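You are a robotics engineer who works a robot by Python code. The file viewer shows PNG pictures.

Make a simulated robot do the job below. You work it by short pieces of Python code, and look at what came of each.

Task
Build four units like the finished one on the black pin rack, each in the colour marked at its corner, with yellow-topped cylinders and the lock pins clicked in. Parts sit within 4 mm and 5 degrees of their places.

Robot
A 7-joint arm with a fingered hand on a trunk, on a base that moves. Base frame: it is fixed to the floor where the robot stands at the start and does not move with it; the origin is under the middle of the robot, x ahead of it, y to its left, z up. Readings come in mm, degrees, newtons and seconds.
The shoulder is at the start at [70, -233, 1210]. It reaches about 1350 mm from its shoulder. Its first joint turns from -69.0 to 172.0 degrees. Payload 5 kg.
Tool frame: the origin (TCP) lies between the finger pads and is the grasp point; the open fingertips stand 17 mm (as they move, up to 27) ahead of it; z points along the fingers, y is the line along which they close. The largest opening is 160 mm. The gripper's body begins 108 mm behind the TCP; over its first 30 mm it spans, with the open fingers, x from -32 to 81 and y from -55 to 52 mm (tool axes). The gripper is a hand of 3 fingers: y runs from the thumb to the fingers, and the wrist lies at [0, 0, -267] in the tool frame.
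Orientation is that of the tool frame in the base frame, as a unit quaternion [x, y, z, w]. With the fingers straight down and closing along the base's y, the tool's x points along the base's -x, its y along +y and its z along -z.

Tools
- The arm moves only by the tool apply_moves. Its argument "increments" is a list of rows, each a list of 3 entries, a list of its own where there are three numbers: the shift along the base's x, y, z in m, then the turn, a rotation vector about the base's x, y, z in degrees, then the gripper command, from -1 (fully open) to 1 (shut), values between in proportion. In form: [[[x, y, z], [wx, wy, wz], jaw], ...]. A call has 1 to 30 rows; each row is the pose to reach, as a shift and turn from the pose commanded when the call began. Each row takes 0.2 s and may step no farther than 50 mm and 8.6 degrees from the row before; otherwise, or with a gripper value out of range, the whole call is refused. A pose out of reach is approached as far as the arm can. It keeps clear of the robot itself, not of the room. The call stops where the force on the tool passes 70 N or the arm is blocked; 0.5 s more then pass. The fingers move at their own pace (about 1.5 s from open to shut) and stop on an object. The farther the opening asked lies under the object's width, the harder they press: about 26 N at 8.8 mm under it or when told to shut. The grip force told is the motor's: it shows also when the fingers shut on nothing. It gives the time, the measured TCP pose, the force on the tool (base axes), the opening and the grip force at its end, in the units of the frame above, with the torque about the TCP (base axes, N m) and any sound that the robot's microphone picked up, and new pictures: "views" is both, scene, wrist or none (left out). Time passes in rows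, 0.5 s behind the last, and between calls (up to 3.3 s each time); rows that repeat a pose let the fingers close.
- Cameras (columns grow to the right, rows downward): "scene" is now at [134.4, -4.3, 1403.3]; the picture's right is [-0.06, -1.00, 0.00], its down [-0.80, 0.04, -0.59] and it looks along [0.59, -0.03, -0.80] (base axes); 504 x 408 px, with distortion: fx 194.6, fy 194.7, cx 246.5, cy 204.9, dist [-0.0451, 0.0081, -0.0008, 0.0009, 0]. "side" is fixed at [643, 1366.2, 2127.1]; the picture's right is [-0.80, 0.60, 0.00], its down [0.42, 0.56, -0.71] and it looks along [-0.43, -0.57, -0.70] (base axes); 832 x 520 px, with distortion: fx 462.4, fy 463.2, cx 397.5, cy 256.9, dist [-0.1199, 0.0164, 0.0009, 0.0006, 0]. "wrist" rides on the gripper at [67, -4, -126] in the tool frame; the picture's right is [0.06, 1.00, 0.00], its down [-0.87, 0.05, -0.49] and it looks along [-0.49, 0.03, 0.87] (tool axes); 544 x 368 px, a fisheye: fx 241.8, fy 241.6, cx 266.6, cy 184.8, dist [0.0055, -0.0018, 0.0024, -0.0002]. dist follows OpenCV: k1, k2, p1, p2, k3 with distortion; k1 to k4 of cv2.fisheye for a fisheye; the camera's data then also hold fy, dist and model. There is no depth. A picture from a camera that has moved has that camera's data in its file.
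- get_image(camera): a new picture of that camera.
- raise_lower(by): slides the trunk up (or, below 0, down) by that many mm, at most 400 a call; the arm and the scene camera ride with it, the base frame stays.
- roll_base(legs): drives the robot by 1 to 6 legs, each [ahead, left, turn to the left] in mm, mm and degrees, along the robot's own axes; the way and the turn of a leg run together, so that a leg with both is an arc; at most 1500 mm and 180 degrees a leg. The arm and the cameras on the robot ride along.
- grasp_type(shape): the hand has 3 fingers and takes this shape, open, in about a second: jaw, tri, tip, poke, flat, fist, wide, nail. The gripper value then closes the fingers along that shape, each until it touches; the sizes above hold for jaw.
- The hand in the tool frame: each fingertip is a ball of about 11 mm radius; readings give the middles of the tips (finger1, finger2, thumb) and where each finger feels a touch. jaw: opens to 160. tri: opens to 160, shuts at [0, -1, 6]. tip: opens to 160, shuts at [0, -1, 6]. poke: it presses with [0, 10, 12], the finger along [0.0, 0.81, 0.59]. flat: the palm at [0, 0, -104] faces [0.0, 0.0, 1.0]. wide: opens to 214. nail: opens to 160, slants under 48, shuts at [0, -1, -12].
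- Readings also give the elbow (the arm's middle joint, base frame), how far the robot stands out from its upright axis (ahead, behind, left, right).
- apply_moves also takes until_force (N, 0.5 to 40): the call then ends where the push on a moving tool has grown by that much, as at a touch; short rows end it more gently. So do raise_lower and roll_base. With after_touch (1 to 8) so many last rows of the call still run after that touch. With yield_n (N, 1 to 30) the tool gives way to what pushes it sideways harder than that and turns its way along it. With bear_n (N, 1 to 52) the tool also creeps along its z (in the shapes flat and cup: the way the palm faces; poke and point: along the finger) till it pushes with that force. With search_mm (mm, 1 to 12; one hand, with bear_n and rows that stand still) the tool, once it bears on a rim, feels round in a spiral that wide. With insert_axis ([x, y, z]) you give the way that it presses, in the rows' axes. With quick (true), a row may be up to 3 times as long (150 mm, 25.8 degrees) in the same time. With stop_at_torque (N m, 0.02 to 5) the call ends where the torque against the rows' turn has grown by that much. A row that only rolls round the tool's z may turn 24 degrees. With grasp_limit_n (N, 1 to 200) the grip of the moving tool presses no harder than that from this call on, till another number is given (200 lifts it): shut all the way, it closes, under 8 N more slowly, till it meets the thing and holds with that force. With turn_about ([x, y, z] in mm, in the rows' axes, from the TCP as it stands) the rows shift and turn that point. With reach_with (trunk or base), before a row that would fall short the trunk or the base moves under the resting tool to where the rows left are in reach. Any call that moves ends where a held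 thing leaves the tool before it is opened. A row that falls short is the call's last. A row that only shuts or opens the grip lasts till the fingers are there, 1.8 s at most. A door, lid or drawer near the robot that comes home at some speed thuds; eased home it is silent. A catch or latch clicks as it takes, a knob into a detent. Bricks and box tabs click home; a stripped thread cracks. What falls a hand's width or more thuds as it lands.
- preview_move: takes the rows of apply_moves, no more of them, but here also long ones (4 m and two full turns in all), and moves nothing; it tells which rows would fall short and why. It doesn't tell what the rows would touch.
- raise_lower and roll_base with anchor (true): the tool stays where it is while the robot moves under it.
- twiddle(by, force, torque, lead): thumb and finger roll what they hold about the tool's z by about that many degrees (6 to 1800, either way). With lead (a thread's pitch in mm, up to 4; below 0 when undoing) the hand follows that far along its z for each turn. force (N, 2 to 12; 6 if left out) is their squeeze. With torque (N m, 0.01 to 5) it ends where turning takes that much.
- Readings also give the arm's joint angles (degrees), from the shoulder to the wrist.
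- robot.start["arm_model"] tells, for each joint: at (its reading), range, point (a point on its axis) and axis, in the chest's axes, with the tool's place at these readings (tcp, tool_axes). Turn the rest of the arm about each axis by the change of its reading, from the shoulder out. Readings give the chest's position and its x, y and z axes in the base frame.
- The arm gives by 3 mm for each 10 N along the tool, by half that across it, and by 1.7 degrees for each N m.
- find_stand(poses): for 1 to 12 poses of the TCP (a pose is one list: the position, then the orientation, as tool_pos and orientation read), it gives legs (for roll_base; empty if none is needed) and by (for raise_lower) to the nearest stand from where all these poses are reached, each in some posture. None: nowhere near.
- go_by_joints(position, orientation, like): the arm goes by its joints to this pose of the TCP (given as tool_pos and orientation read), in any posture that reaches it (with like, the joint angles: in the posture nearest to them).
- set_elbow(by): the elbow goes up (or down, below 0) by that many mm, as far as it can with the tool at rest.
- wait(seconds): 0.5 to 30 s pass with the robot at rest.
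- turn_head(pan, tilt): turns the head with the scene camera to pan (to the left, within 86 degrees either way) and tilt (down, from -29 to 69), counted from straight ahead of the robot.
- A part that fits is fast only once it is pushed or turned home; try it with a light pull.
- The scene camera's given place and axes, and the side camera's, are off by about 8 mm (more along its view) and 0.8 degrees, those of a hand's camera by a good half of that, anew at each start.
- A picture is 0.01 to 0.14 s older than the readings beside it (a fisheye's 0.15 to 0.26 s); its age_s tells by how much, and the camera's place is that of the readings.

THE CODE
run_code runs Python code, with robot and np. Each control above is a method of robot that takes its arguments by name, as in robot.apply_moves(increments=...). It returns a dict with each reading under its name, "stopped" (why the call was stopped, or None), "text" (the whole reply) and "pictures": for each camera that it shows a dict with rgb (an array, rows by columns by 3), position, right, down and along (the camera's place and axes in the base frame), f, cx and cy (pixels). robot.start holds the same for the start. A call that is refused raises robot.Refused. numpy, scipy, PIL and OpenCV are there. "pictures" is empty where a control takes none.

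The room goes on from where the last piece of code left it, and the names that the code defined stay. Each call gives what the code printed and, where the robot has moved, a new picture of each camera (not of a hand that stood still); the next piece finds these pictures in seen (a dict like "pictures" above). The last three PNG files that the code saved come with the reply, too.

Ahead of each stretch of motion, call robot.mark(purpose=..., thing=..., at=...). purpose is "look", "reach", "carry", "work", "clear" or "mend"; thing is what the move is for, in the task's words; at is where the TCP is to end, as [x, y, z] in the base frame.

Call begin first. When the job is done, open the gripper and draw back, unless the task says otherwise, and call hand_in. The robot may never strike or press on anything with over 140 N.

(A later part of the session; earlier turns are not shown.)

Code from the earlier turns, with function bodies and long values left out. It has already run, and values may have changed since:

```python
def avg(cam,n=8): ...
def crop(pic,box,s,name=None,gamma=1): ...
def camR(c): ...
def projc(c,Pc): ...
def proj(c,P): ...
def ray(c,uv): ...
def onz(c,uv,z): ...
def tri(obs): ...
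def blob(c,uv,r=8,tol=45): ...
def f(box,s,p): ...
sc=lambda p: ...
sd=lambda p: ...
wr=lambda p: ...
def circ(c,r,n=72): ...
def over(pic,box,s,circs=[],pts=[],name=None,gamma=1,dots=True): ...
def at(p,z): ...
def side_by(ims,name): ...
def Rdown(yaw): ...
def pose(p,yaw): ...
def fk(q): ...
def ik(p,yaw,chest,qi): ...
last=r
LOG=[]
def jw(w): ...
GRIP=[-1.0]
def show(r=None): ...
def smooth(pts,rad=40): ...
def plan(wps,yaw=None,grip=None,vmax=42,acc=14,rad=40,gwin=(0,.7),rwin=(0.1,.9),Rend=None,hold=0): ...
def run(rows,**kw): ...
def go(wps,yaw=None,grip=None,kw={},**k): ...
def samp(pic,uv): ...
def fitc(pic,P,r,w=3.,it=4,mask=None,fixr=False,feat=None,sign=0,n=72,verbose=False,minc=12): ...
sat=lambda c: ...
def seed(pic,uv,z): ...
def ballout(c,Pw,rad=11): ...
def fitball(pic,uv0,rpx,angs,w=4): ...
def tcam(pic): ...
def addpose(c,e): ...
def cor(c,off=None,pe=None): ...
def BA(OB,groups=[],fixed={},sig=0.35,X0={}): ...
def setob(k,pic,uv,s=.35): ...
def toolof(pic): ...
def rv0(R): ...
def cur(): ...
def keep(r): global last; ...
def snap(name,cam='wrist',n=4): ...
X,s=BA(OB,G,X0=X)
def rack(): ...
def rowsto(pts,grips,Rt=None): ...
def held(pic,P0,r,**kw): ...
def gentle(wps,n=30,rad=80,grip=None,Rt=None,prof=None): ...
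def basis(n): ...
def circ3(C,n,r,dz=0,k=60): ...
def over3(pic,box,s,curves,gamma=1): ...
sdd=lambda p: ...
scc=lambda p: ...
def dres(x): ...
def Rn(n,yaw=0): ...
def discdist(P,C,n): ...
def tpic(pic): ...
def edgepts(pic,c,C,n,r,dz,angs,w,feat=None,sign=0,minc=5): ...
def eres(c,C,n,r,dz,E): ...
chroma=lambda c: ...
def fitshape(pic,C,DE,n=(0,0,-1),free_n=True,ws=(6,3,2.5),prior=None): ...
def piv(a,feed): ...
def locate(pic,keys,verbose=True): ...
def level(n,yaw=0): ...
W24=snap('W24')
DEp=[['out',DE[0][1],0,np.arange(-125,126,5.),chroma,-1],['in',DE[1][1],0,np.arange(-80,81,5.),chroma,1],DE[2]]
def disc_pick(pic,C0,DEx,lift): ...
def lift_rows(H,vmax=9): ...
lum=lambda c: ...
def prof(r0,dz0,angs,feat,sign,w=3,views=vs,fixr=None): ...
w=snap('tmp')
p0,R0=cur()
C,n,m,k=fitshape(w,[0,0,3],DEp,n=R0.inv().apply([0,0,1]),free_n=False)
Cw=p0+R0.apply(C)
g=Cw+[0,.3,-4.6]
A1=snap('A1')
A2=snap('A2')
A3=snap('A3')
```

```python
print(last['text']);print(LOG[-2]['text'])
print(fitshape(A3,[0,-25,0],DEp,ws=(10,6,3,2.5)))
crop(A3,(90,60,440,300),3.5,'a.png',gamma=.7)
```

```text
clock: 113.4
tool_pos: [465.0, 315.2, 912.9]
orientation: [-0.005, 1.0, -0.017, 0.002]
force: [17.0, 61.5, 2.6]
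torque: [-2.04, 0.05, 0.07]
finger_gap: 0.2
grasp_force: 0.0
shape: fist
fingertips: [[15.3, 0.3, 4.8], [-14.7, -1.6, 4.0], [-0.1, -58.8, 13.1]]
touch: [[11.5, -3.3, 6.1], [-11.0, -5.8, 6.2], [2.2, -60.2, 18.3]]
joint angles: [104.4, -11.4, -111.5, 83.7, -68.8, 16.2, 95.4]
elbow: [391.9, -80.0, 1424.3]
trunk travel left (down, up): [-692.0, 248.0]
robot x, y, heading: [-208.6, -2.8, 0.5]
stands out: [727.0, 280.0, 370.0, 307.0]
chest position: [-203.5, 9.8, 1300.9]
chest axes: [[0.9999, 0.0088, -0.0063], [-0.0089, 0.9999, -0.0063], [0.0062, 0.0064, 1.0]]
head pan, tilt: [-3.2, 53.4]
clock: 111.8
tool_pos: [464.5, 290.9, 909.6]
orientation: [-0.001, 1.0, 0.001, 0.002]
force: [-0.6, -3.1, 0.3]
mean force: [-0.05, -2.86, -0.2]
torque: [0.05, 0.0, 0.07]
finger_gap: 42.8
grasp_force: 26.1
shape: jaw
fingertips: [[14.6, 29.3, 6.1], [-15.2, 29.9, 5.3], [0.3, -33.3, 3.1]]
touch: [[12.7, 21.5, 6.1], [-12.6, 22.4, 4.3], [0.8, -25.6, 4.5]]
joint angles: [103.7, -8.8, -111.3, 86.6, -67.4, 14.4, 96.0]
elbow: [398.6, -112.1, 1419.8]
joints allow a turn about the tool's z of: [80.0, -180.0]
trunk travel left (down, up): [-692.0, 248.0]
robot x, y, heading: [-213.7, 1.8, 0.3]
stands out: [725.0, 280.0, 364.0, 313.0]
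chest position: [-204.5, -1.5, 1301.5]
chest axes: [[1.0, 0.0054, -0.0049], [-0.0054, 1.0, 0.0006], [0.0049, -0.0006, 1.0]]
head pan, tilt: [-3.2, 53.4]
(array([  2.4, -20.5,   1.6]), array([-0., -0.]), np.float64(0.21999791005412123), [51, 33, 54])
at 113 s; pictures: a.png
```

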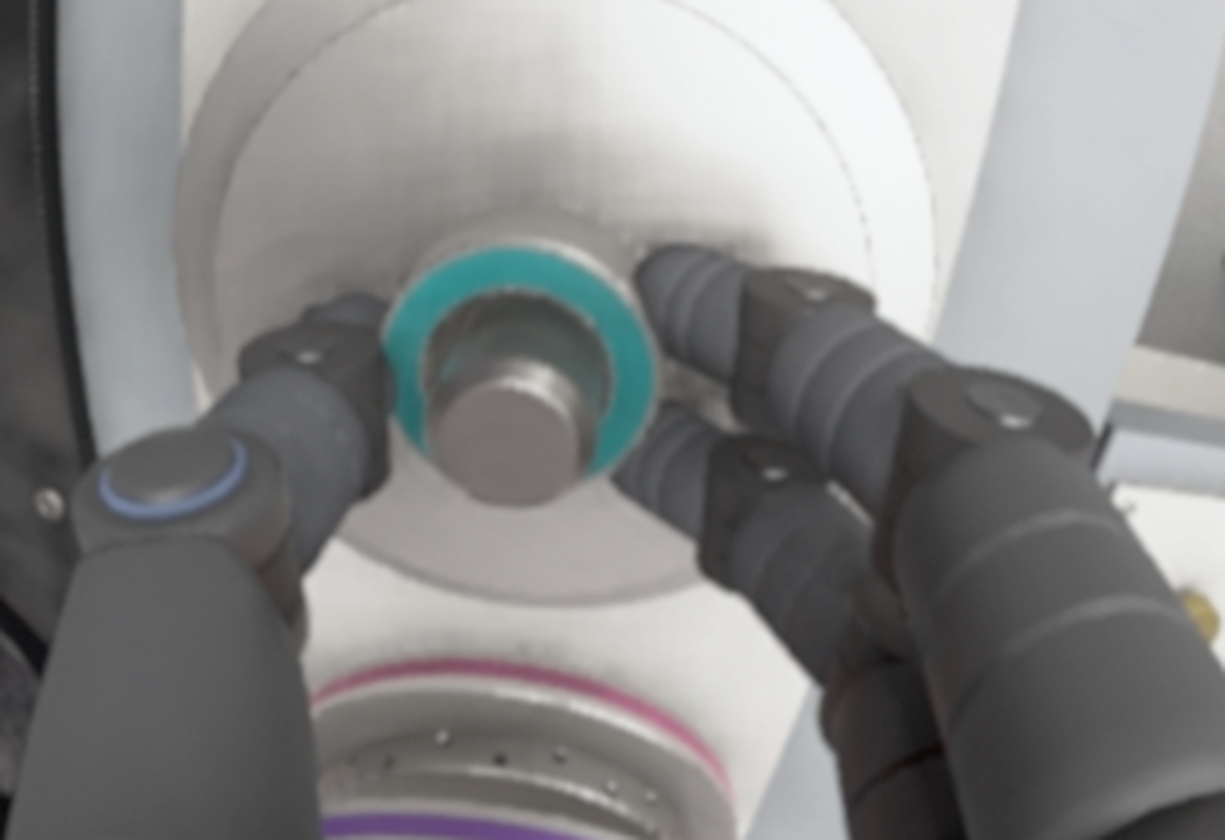

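```python
r=keep(robot.grasp_type(shape='nail'));GRIP[0]=-1.;show(r);print([l for l in r['text'].split('\n') if l.startswith(('robot x','chest'))])
A4=snap('A4');locate(A4,['dteal']);p0,R0=cur()
C,n,m,k=fitshape(A4,[0,0,-4],DEp,ws=(12,6,3,2.5));print(C,np.degrees(n),m,k,p0+R0.apply(C))
```

```text
stop: the force on the tool passed its limit at 74 N (the readings are from after the stop); the commanded pose is now the measured one | pos [464.8, 303.4, 914.6] rot [-1.15, -0.34, 0.57] F [-1.0, -0.2, 0.2] T [0.04, 0.01, -0.01] gap 87.7 gf 0.1 
   tips [[14.8, 49.4, 9.1], [-15.2, 44.9, 8.5], [0.6, -62.0, 6.7]] q [104.0, -11.6, -111.3, 83.4, -68.8, 15.7, 94.8]
   > stops so far: 1, the hardest at 74 N
   > stopped: the force on the tool passed its limit at 74 N (the readings are from after the stop); the commanded pose is now the measured one
['robot x, y, heading: [-211.6, -0.8, 0.3]', 'chest position: [-206.4, -5.5, 1300.8]', 'chest axes: [[1.0, 0.0016, -0.0042], [-0.0016, 1.0, 0.0028], [0.0042, -0.0028, 1.0]]']
A4 tool by camera [465.2 303.5 914. ] [-1.02, -0.5, 0.46]
Traceback (most recent call last):
  File "code62", line 3, in <module>
    A4=snap('A4');locate(A4,['dteal']);p0,R0=cur()
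                  ~~~~~~^^^^^^^^^^^^^^
  File "code33", line 11, in locate
    s=least_squares(lambda e:np.r_[e/ps,((proj(cor(pic,None,e),[X[k] for k,_ in obs])-np.array([u for _,u in obs]))/.35).ravel()],np.zeros(6),loss='soft_l1',f_scale=2)
  File "code33", line 11, in <lambda>
    s=least_squares(lambda e:np.r_[e/ps,((proj(cor(pic,None,e),[X[k] for k,_ in obs])-np.array([u for _,u in obs]))/.35).ravel()],np.zeros(6),loss='soft_l1',f_scale=2)
                                          ~~~~^^^^^^^^^^^^^^^^^^^^^^^^^^^^^^^^^^^^^^^
  File "code3", line 19, in proj
    P=np.atleast_2d(np.array(P,float)); return projc(c,(P-c['position'])@camR(c).T)
                                                        ~^~~~~~~~~~~~~~
ValueError: operands could not be broadcast together with shapes (1,0) (3,)
at 114 s; hardest force stop 74 N; pictures: scene, wrist, side
```

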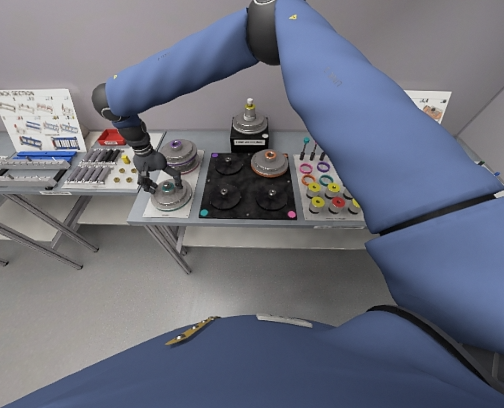

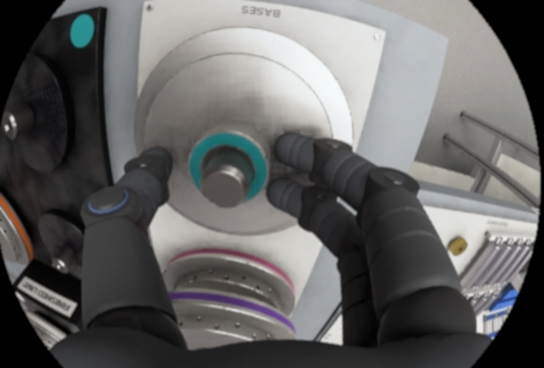

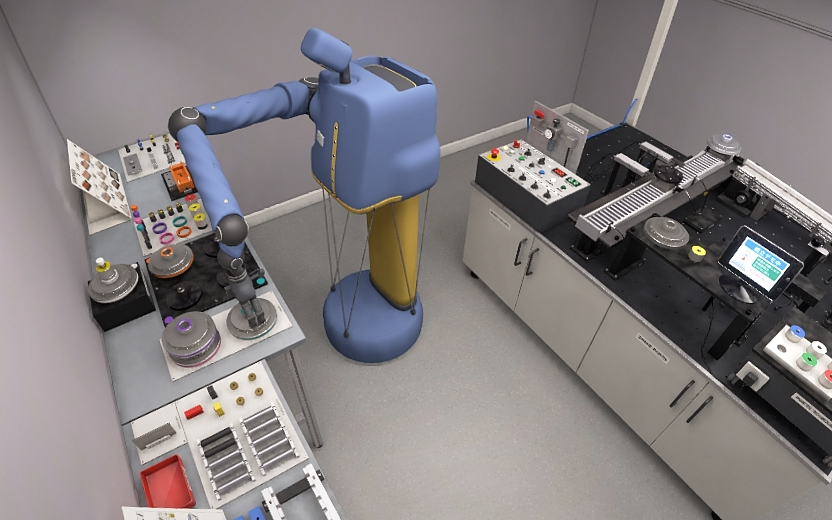

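```python
r=keep(robot.wait(seconds=1.0));show(r);print([l for l in r['text'].split('\n') if l.startswith(('robot x','chest','shape'))])
A5=snap('A5');side_by([crop(A4,(0,0,544,368),1.6),crop(A5,(0,0,544,368),1.6)],'a.png')
print(fitc(A5,X['dteal'],15.5,feat=sat,sign=-1,w=8,verbose=True))
```

```text
stop: None | pos [463.7, 309.7, 913.0] rot [-1.15, -0.34, 0.69] F [0.2, -1.2, -1.1] T [0.02, -0.01, 0.02] gap 90.6 gf 0.0 
   tips [[15.2, 55.9, 6.1], [-14.6, 55.6, 7.6], [0.1, -58.0, 3.7]] q [103.9, -11.6, -111.3, 83.4, -68.7, 15.7, 94.9]
   > mean force: [0.37, -0.59, -0.2]
   > touch: [-, -, [1.1, -46.8, 3.5]]
   > stops so far: 1, the hardest at 74 N
['shape: nail', 'robot x, y, heading: [-214.8, 0.5, 0.2]', 'chest position: [-203.7, -1.2, 1301.0]', 'chest axes: [[1.0, 0.0054, -0.0049], [-0.0054, 1.0, 0.0002], [0.0049, -0.0002, 1.0]]']
A5 tool by camera [464.9 310.9 911.6] [-0.92, -0.36, 0.68]
fit [363.3 144.1 864.6] 15.11 n 72 med 0.05
(array([363.3, 144.1, 864.6]), np.float64(15.108794380266426), array([80.7, 30.7]))
at 115 s; pictures: scene, wrist, side, a.png
```

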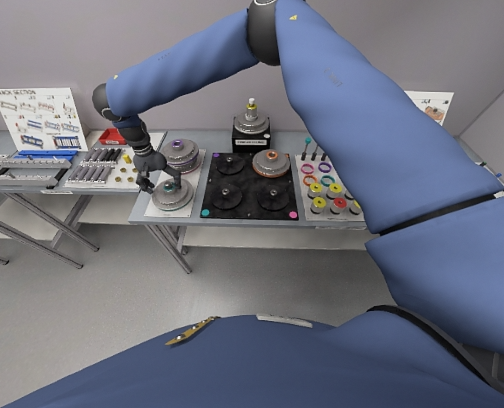

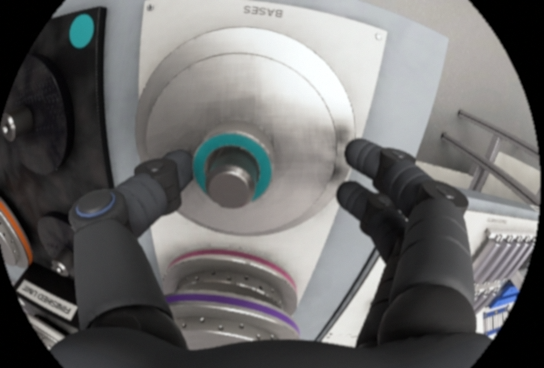

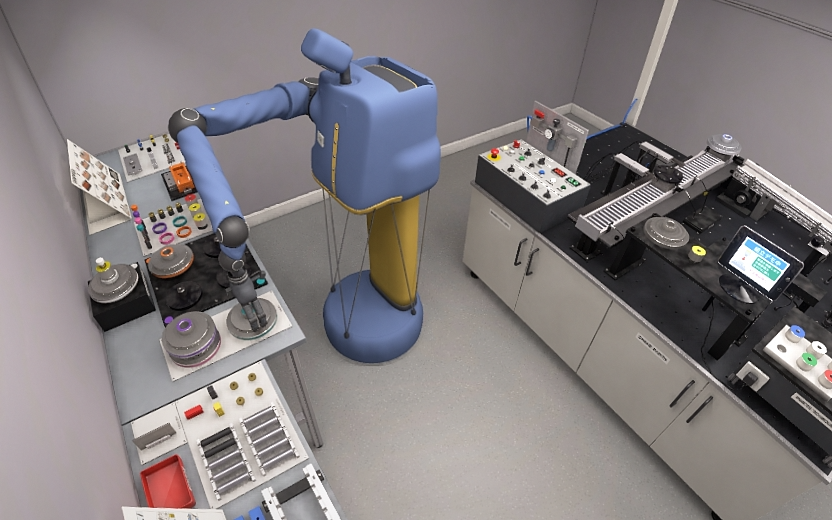

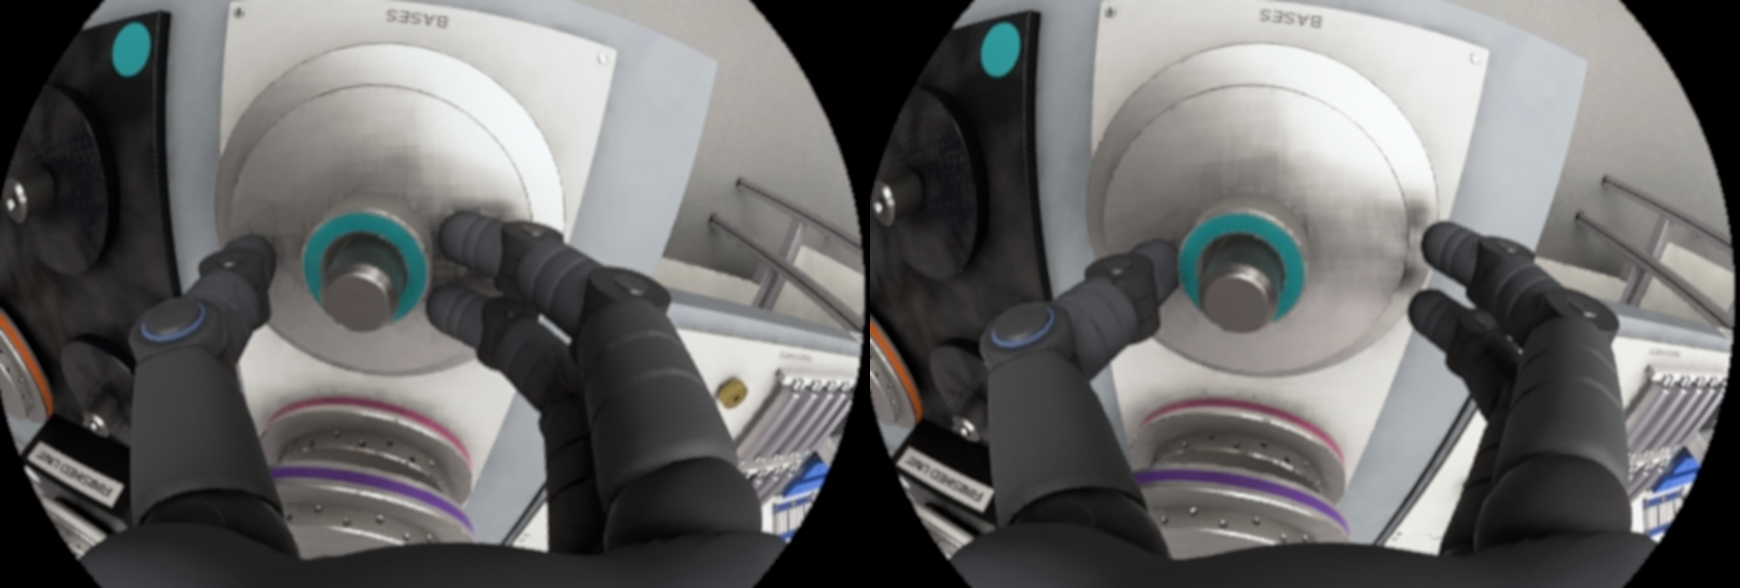

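```python
p0,R0=cur();C,n,m,k=fitshape(A5,[1,-21,0],DEp,n=R0.inv().apply([0,0,1]),free_n=False,ws=(8,6,3,2.5));Cw=p0+R0.apply(C);print(C,Cw)
g=Cw+[0,-.5,-4.3]
robot.mark(purpose="mend",thing="teal disc",at=g.tolist())
pts=[p0+(g-p0)*u+[0,0,dz] for u,dz in((.2,1),(.55,2),(.85,2),(1,1),(1,0),(1,0),(1,0))]
r=run(rowsto(pts,[jw(w_) for w_ in(90,84,72,60,56,56,56)]),grasp_limit_n=200)
w=snap('tmp');C,n,m,k=fitshape(w,[0,0,-5],DEp);print(C,np.degrees(n),m,k)
```

```text
[  1.9 -23.4  -2.2] [463.2 287.5 914.2]
stop: None | pos [461.9, 289.6, 910.6] rot [0.0, -0.34, 0.23] F [0.0, -0.6, -0.3] T [0.02, -0.02, 0.02] gap 55.8 gf 0.0 
   tips [[15.4, 39.4, -4.8], [-14.6, 39.5, -5.8], [-0.1, -39.4, -6.7]] q [103.5, -8.5, -110.7, 87.1, -68.0, 13.9, 96.0]
   > mean force: [-0.08, -0.07, -0.08]
   > joints allow a turn about the tool's z of: [80.0, -180.0]
   > stops so far: 1, the hardest at 74 N
tmp tool by camera [462.5 287.3 911.1] [-0.04, -0.34, 0.11]
[-0.4 -0.6 -3.6] [-0.9  0.2] 0.19768742216871324 [51, 33, 52]
at 118 s; pictures: scene, wrist, side
```

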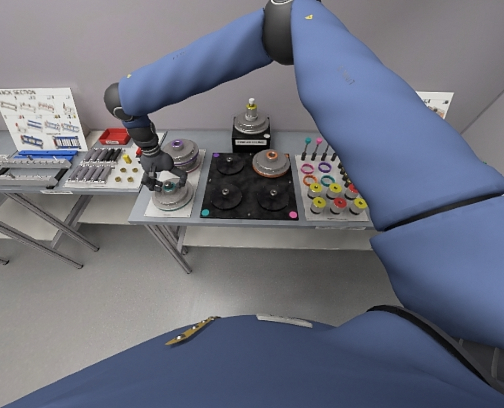

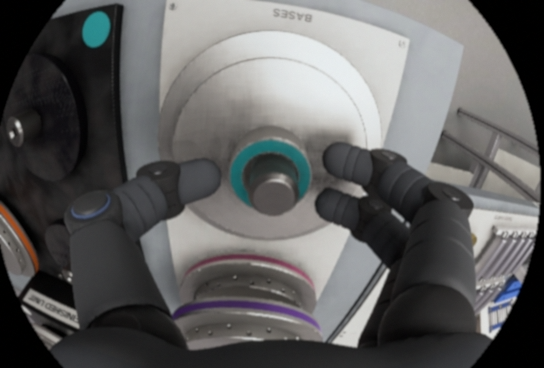

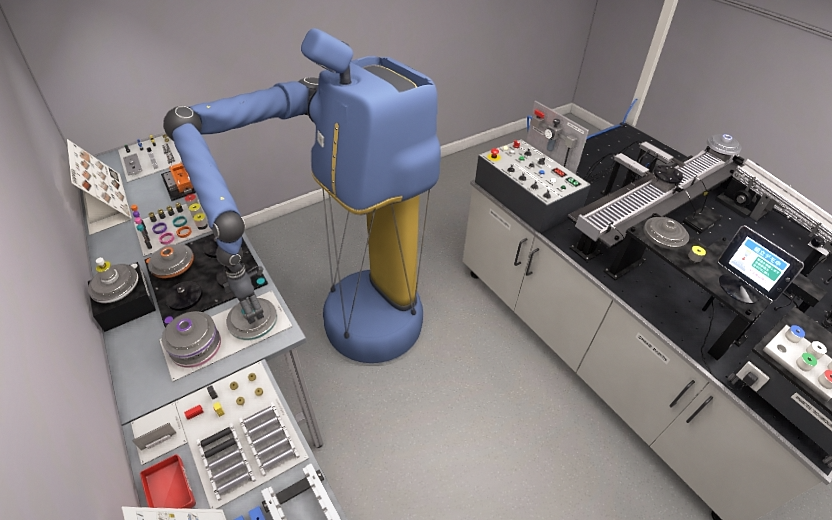

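```python
r=run([[[.0004,-.0006,-z/1000],[0,0,0],jw(50)] for z in(3,8,12,14,16,18,20,22,24,26)],until_force=2)
w=snap('tmp');C,n,m,k=fitshape(w,[0,0,-22],DEp);print(C,np.degrees(n),m,k)
```

```text
stop: stopped in row 6: the force on the tool changed by as much as was asked; the commanded pose now lies on the row's line, as far along as the tool got | pos [462.8, 287.5, 897.3] rot [0.0, -0.34, 0.23] F [0.0, -1.3, 0.8] T [-0.01, 0.0, -0.01] gap 49.7 gf 0.1 
   tips [[14.9, 35.1, -9.4], [-14.9, 35.6, -9.5], [-0.3, -36.3, -11.2]] q [102.9, -8.7, -111.7, 86.8, -67.2, 13.4, 96.0]
   > joints allow a turn about the tool's z of: [80.0, -180.0]
   > stops so far: 1, the hardest at 74 N
   > stopped in row 6: the force on the tool changed by as much as was asked; the commanded pose now lies on the row's line, as far along as the tool got
tmp tool by camera [462.3 288.3 898.5] [0.02, -0.38, 0.18]
[ -0.4  -0.8 -16.8] [-0.9  0.4] 0.22738698260238963 [50, 33, 54]
at 120 s; pictures: scene, wrist, side
```

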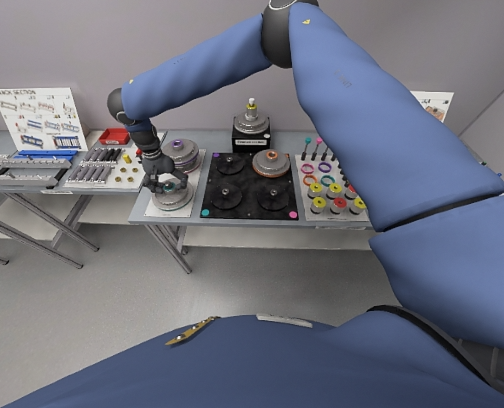

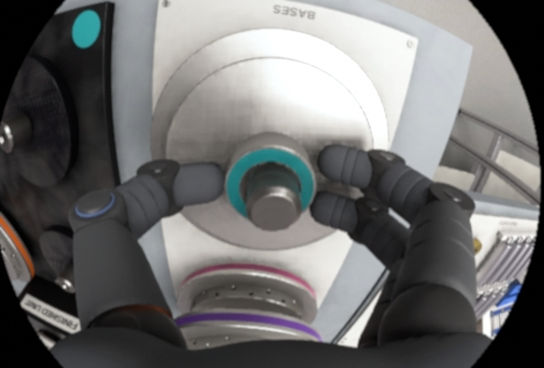

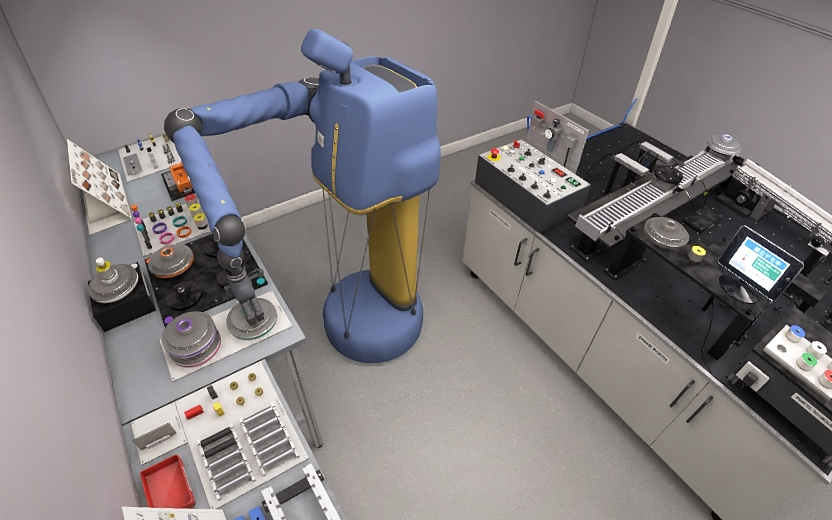

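```python
d=[.0003,-.0005,-.005]
r=run([[[.0003,-.0005,-.003],[0,0,0],jw(50)],[d,[0,0,0],jw(48)],[d,[0,0,0],jw(44)],[d,[0,0,0],1],[d,[0,0,0],1],[d,[0,0,0],1],[d,[0,0,0],1]])
A6=snap('A6');C,n,m,k=fitshape(A6,[0,0,-22],DEp);print(C,np.degrees(n),m,k);crop(A6,(150,100,400,260),5,'a.png')
```

```text
stop: None | pos [462.6, 286.4, 892.0] rot [0.11, -0.23, 0.23] F [2.9, -1.6, -0.6] T [0.06, 0.05, 0.05] gap 39.3 gf 25.8 
   tips [[15.1, 30.1, -11.5], [-14.8, 31.2, -12.8], [-0.1, -31.8, -13.2]] q [102.5, -8.6, -111.9, 86.9, -66.9, 12.9, 95.9]
   > mean force: [1.14, -2.4, -0.22]
   > touch: [[9.8, 23.7, -7.2], [-11.4, 24.3, -11.1], [1.2, -22.8, -12.7]]
   > joints allow a turn about the tool's z of: [80.0, -180.0]
   > stops so far: 1, the hardest at 74 N
A6 tool by camera [463.1 287.8 891.6] [0.12, -0.32, 0.15]
[ -0.5   0.9 -23.2] [-0.8  0.5] 0.24348204063435835 [50, 33, 54]
at 122 s; pictures: scene, wrist, side, a.png
```

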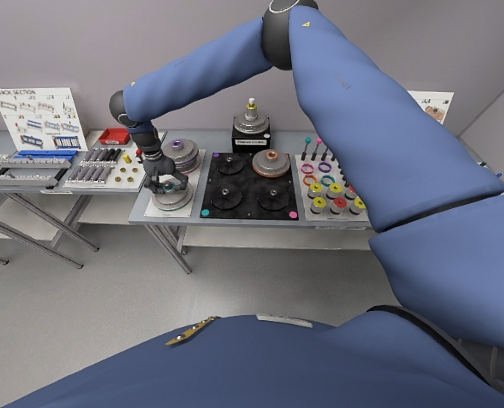

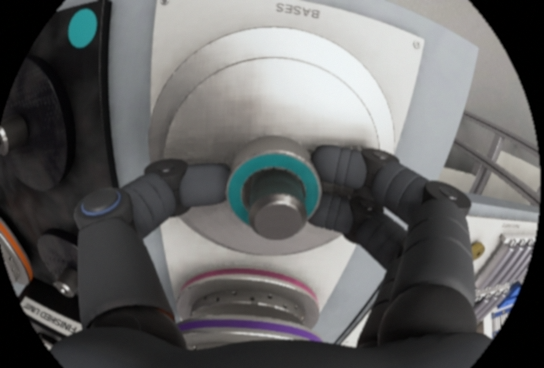

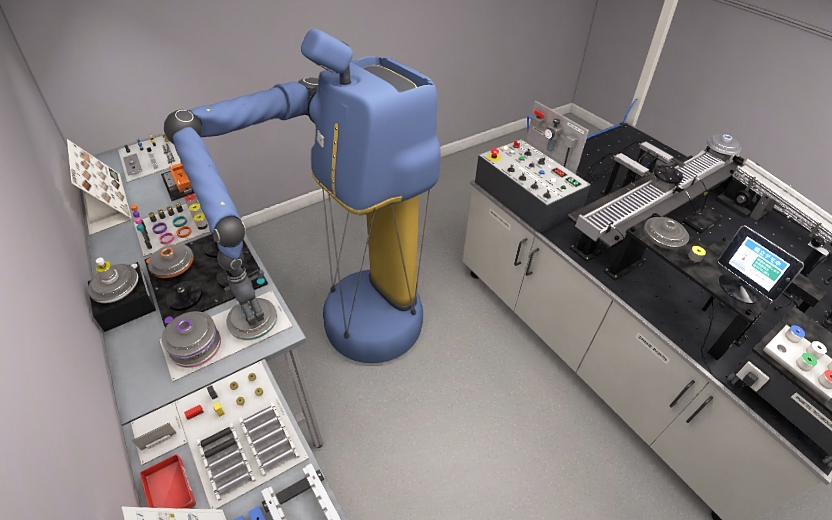

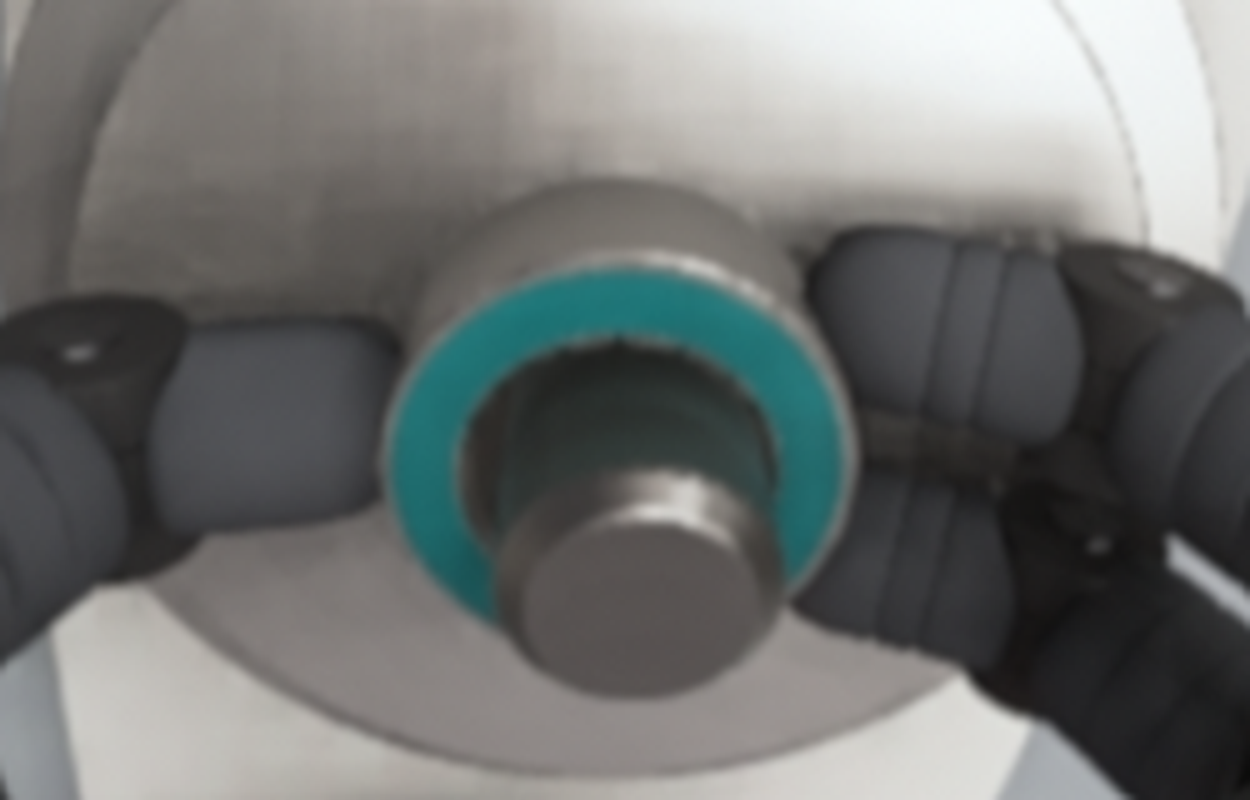

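```python
robot.mark(purpose="carry",thing="teal disc",at=[463,289,980])
r=run([[[.0009*min(z/6,1),.0006*min(z/6,1),z/1000],[0,0,0],1] for z in(1,2,3,4,5,6,7,8,9,9.5,9.5,9.5,9.5)])
A7=snap('A7');C,n,m,k=fitshape(A7,[0,0,-21],DEp);print(C,np.degrees(n),m,k);crop(A7,(150,100,400,260),5,'a.png')
```

```text
stop: None | pos [463.3, 288.3, 898.0] rot [0.0, -0.23, 0.23] F [-0.4, -1.0, -17.1] T [0.03, 0.01, 0.04] gap 37.3 gf 26.2 
   tips [[15.2, 31.4, -10.9], [-14.8, 31.3, -11.1], [0.0, -30.7, -11.9]] q [102.8, -8.7, -111.4, 86.7, -67.4, 13.3, 95.9]
   > mean force: [-0.1, -0.74, -17.11]
   > touch: [[11.5, 23.9, -9.2], [-11.4, 23.3, -10.3], [1.2, -22.7, -12.2]]
   > joints allow a turn about the tool's z of: [80.0, -180.0]
   > stops so far: 1, the hardest at 74 N
A7 tool by camera [464.1 289.2 897.5] [-0.05, -0.32, 0.15]
[ -0.4   1.3 -18.6] [-0.3  1. ] 0.2051135419365539 [51, 33, 54]
at 124 s; pictures: scene, wrist, side, a.png
```

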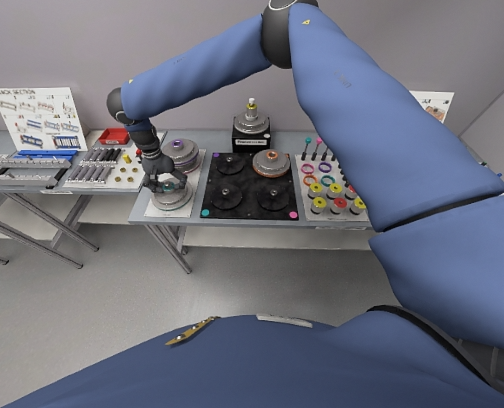

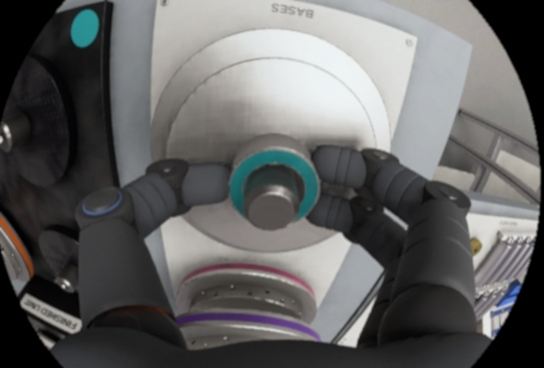

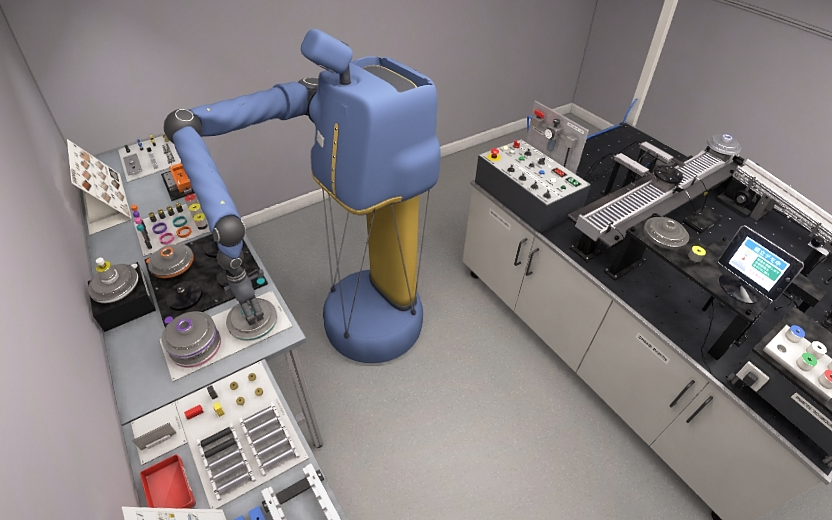

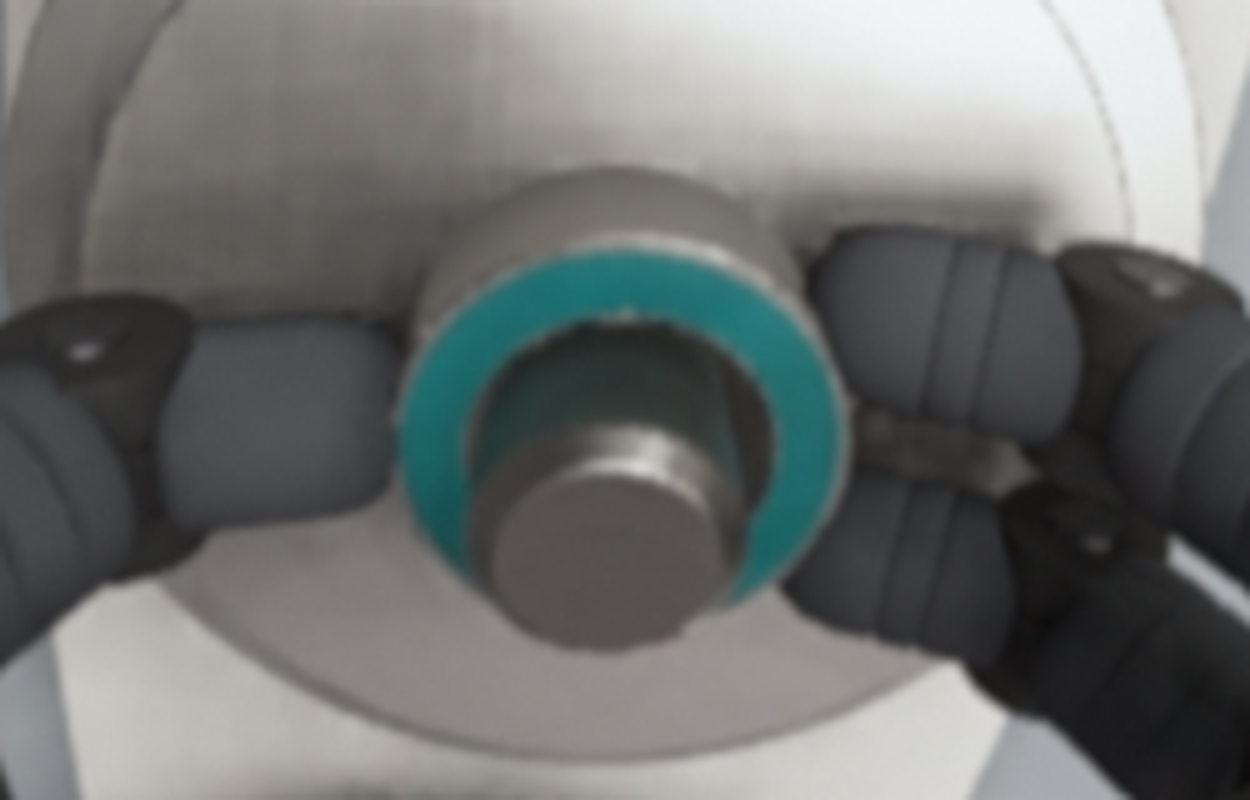

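```python
robot.mark(purpose="mend",thing="teal disc",at=[463,288,892])
rows=[[[x/1000,-.0007,z/1000],[0,0,0],1] for x,z in((0,-3),(1,-6),(3.5,-8),(6,-9.5),(8,-10),(9.5,-10),(9.5,-10),(9.5,-10))]
r=run(rows)
w=snap('tmp');C,n,m,k=fitshape(w,[7,0,-22],DEp,ws=(10,6,3,2.5));print(C,np.degrees(n),m,k);crop(w,(150,80,400,260),5,'a.png')
```

```text
stop: None | pos [466.3, 288.6, 893.7] rot [0.46, -0.11, 0.57] F [-20.3, -2.2, 4.7] T [0.17, -0.13, 0.15] gap 39.7 gf 25.7 
   tips [[15.2, 31.4, -10.9], [-14.9, 29.9, -12.5], [-0.1, -30.5, -13.3]] q [102.2, -8.6, -111.7, 85.8, -67.0, 13.4, 94.6]
   > mean force: [-20.23, -1.84, 5.77]
   > touch: [[10.4, 25.3, -5.6], [-11.1, 23.9, -8.2], [0.7, -22.7, -11.9]]
   > joints allow a turn about the tool's z of: [80.0, -180.0]
   > stops so far: 1, the hardest at 74 N
tmp tool by camera [465.6 289.2 894.8] [0.4, -0.17, 0.56]
[  1.    1.3 -20.2] [-0.7  0.6] 0.20615024296672974 [51, 33, 54]
at 126 s; pictures: scene, wrist, side, a.png
```

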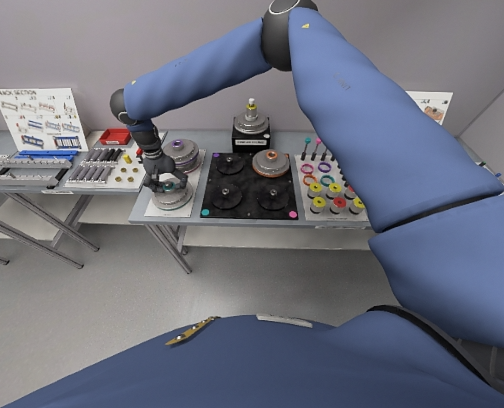

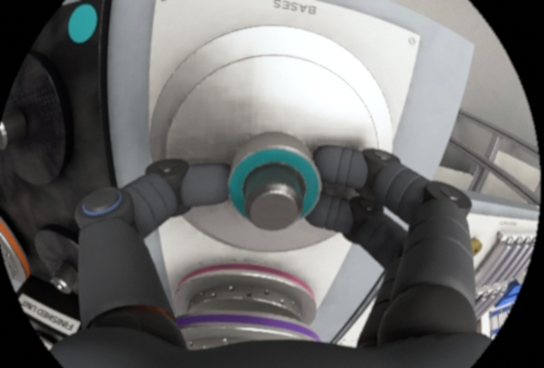

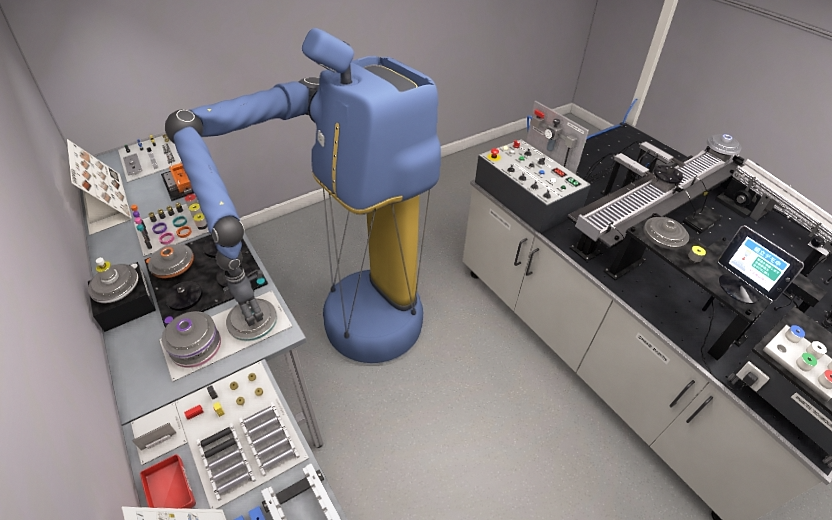

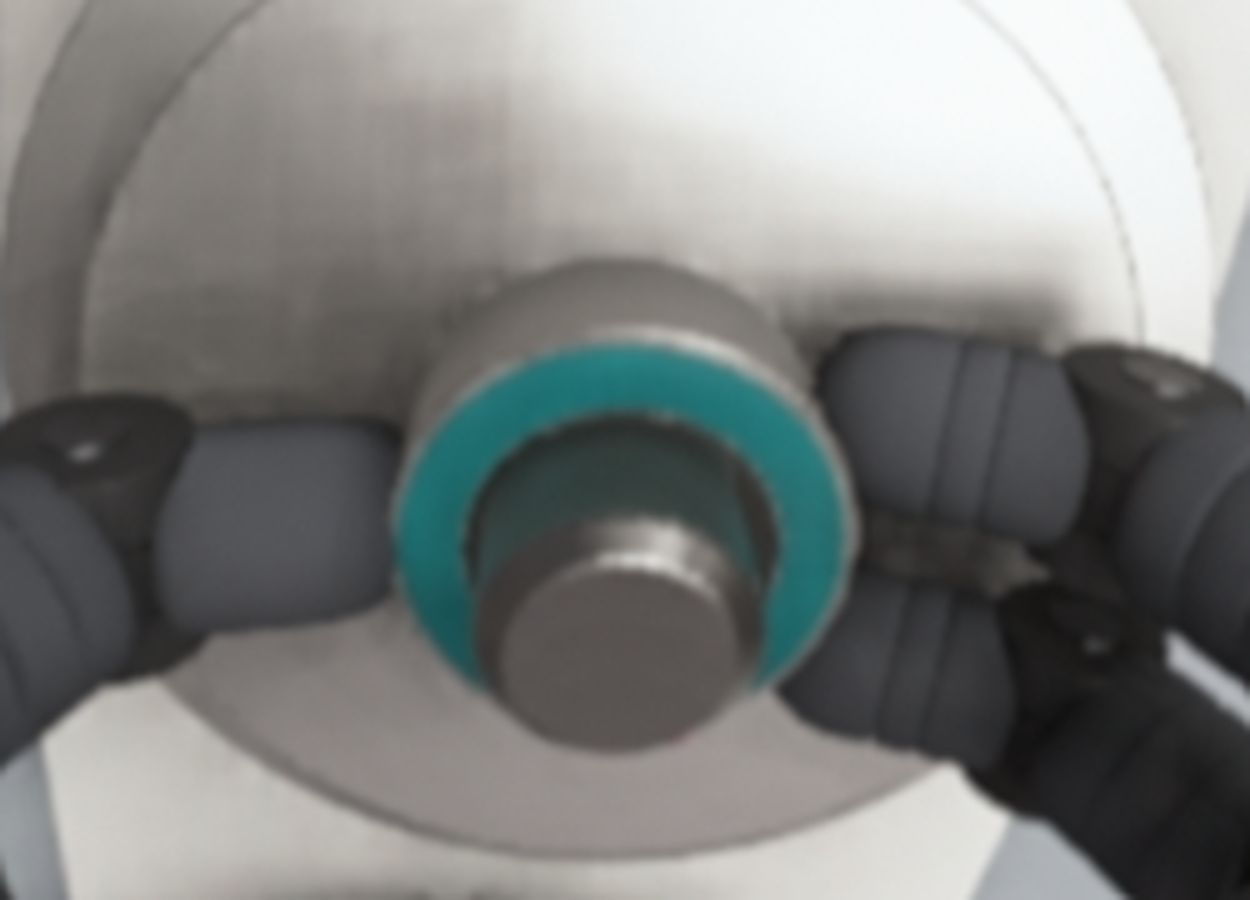

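```python
rows=[[[x/1000,.0003,z/1000],[0,0,0],g] for x,z,g in((-5,1,1),(-9.5,2,1),(-9.5,2,jw(50)),(-9.5,10,jw(52)),(-9.5,22,jw(60)),(-9.5,30,jw(80)),(-9.5,32,jw(100)))]
r=run(rows)
r=keep(robot.grasp_type(shape='jaw'));GRIP[0]=-1.;show(r)
w=snap('tmp');p0,R0=cur();C,n,m,k=fitshape(w,[0,0,10],DEp,n=R0.inv().apply([0,0,1]),free_n=False,ws=(10,6,3,2.5));print(C,np.degrees(n),m,k,p0+R0.apply(C))
```

```text
stop: None | pos [464.1, 286.8, 925.3] rot [-0.11, -0.23, 0.11] F [-0.8, 0.2, -0.1] T [0.02, 0.01, 0.03] gap 97.3 gf 0.1 
   tips [[15.2, 59.3, 6.0], [-14.6, 59.6, 6.6], [0.1, -62.3, 5.1]] q [104.6, -8.2, -110.2, 87.1, -68.5, 15.1, 95.9]
   > joints allow a turn about the tool's z of: [80.0, -190.0]
   > stops so far: 1, the hardest at 74 N
stop: None | pos [464.1, 286.6, 925.2] rot [0.0, -0.23, 0.11] F [-0.7, -0.1, 0.5] T [-0.01, -0.02, -0.02] gap 159.5 gf 0.1 
   tips [[15.1, 90.7, 7.2], [-15.5, 89.3, 7.2], [0.0, -91.1, 4.8]] q [104.6, -8.2, -110.2, 87.1, -68.5, 15.1, 95.9]
   > stops so far: 1, the hardest at 74 N
tmp tool by camera [465.3 287.1 924.8] [0.0, -0.21, 0.09]
[-0.6  2.6  9.7] [-0.2  0. ] 0.2140795323143097 [51, 33, 54] [466.  289.7 915.1]
at 130 s; pictures: scene, wrist, side
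```

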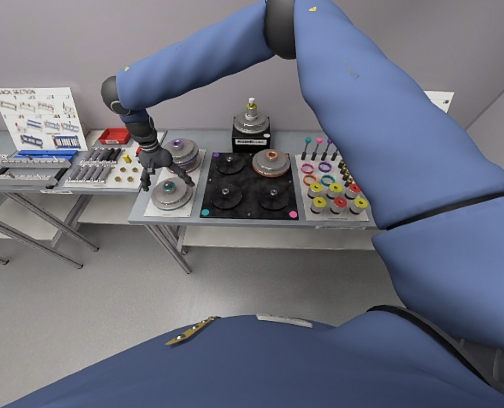

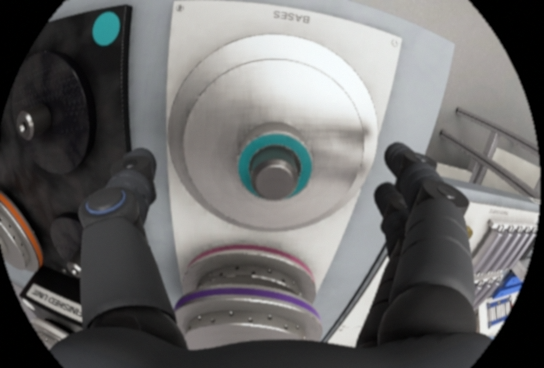

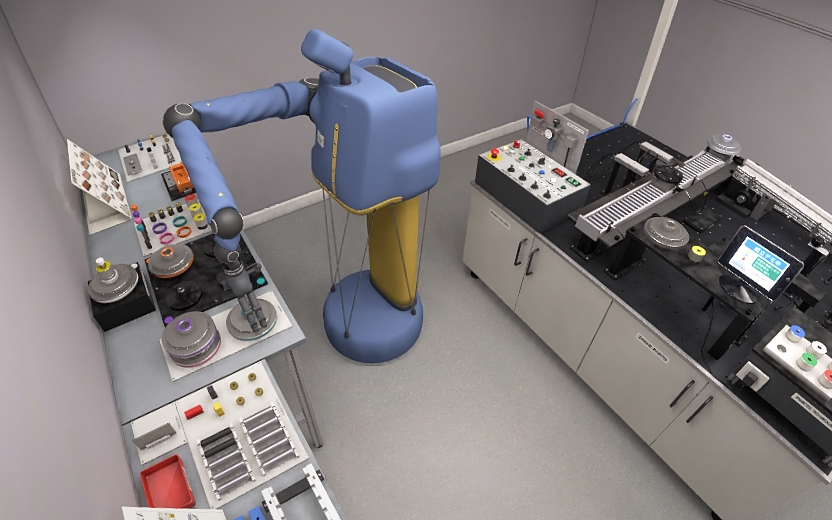

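```python
A8=snap('A8',n=8);p0,R0=cur();nt=R0.inv().apply([0,0,1]);C,n,m,k=fitshape(A8,[0,2,10],DEp,n=nt,free_n=False);print(C,p0+R0.apply(C))
PE_=[['side',13.5,-3,np.r_[np.arange(60,121,4.),np.arange(240,301,4.)],None,0],['top',10.8,0,np.arange(-50,51,5.),None,0],['far',10.8,0,np.arange(150,211,5.),None,0]]
ims=[]
for pic,z in((A8,C[2]-20),(W24,8.2-20),(A7,-23.2-20+6)):
    y=np.array([1.,1.,z]);res=fitshape(pic,y,PE_,n=nt,free_n=False,ws=(4,3,2),prior=(z,3));print(res);P_=res[0]
    ims.append(over3(tpic(pic),(235,125,315,245),7,[circ3(P_,nt,10.8),circ3(P_,nt,13.5,-3),circ3(P_,nt,13.5,-20)],gamma=.7))
side_by(ims,'a.png')
crop(A8,(50,120,500,330),3.5,'b.png',gamma=.5)
```

```text
A8 tool by camera [465.3 287.1 924.8] [0.0, -0.21, 0.09]
[-0.6  2.6  9.8] [466.  289.7 915.1]
(array([ -0.9,   1.8, -10.3]), array([-0.,  0.]), np.float64(0.2595338611675142), [32, 21, 13])
(array([  0.5,   3.3, -11.8]), array([-0.,  0.]), np.float64(0.7104384878592409), [26, 21, 10])
(array([ -0.4,  -0.5, -38.2]), array([-0.,  0.]), np.float64(0.44257038073880783), [32, 21, 13])
at 130 s; pictures: a.png, b.png
```

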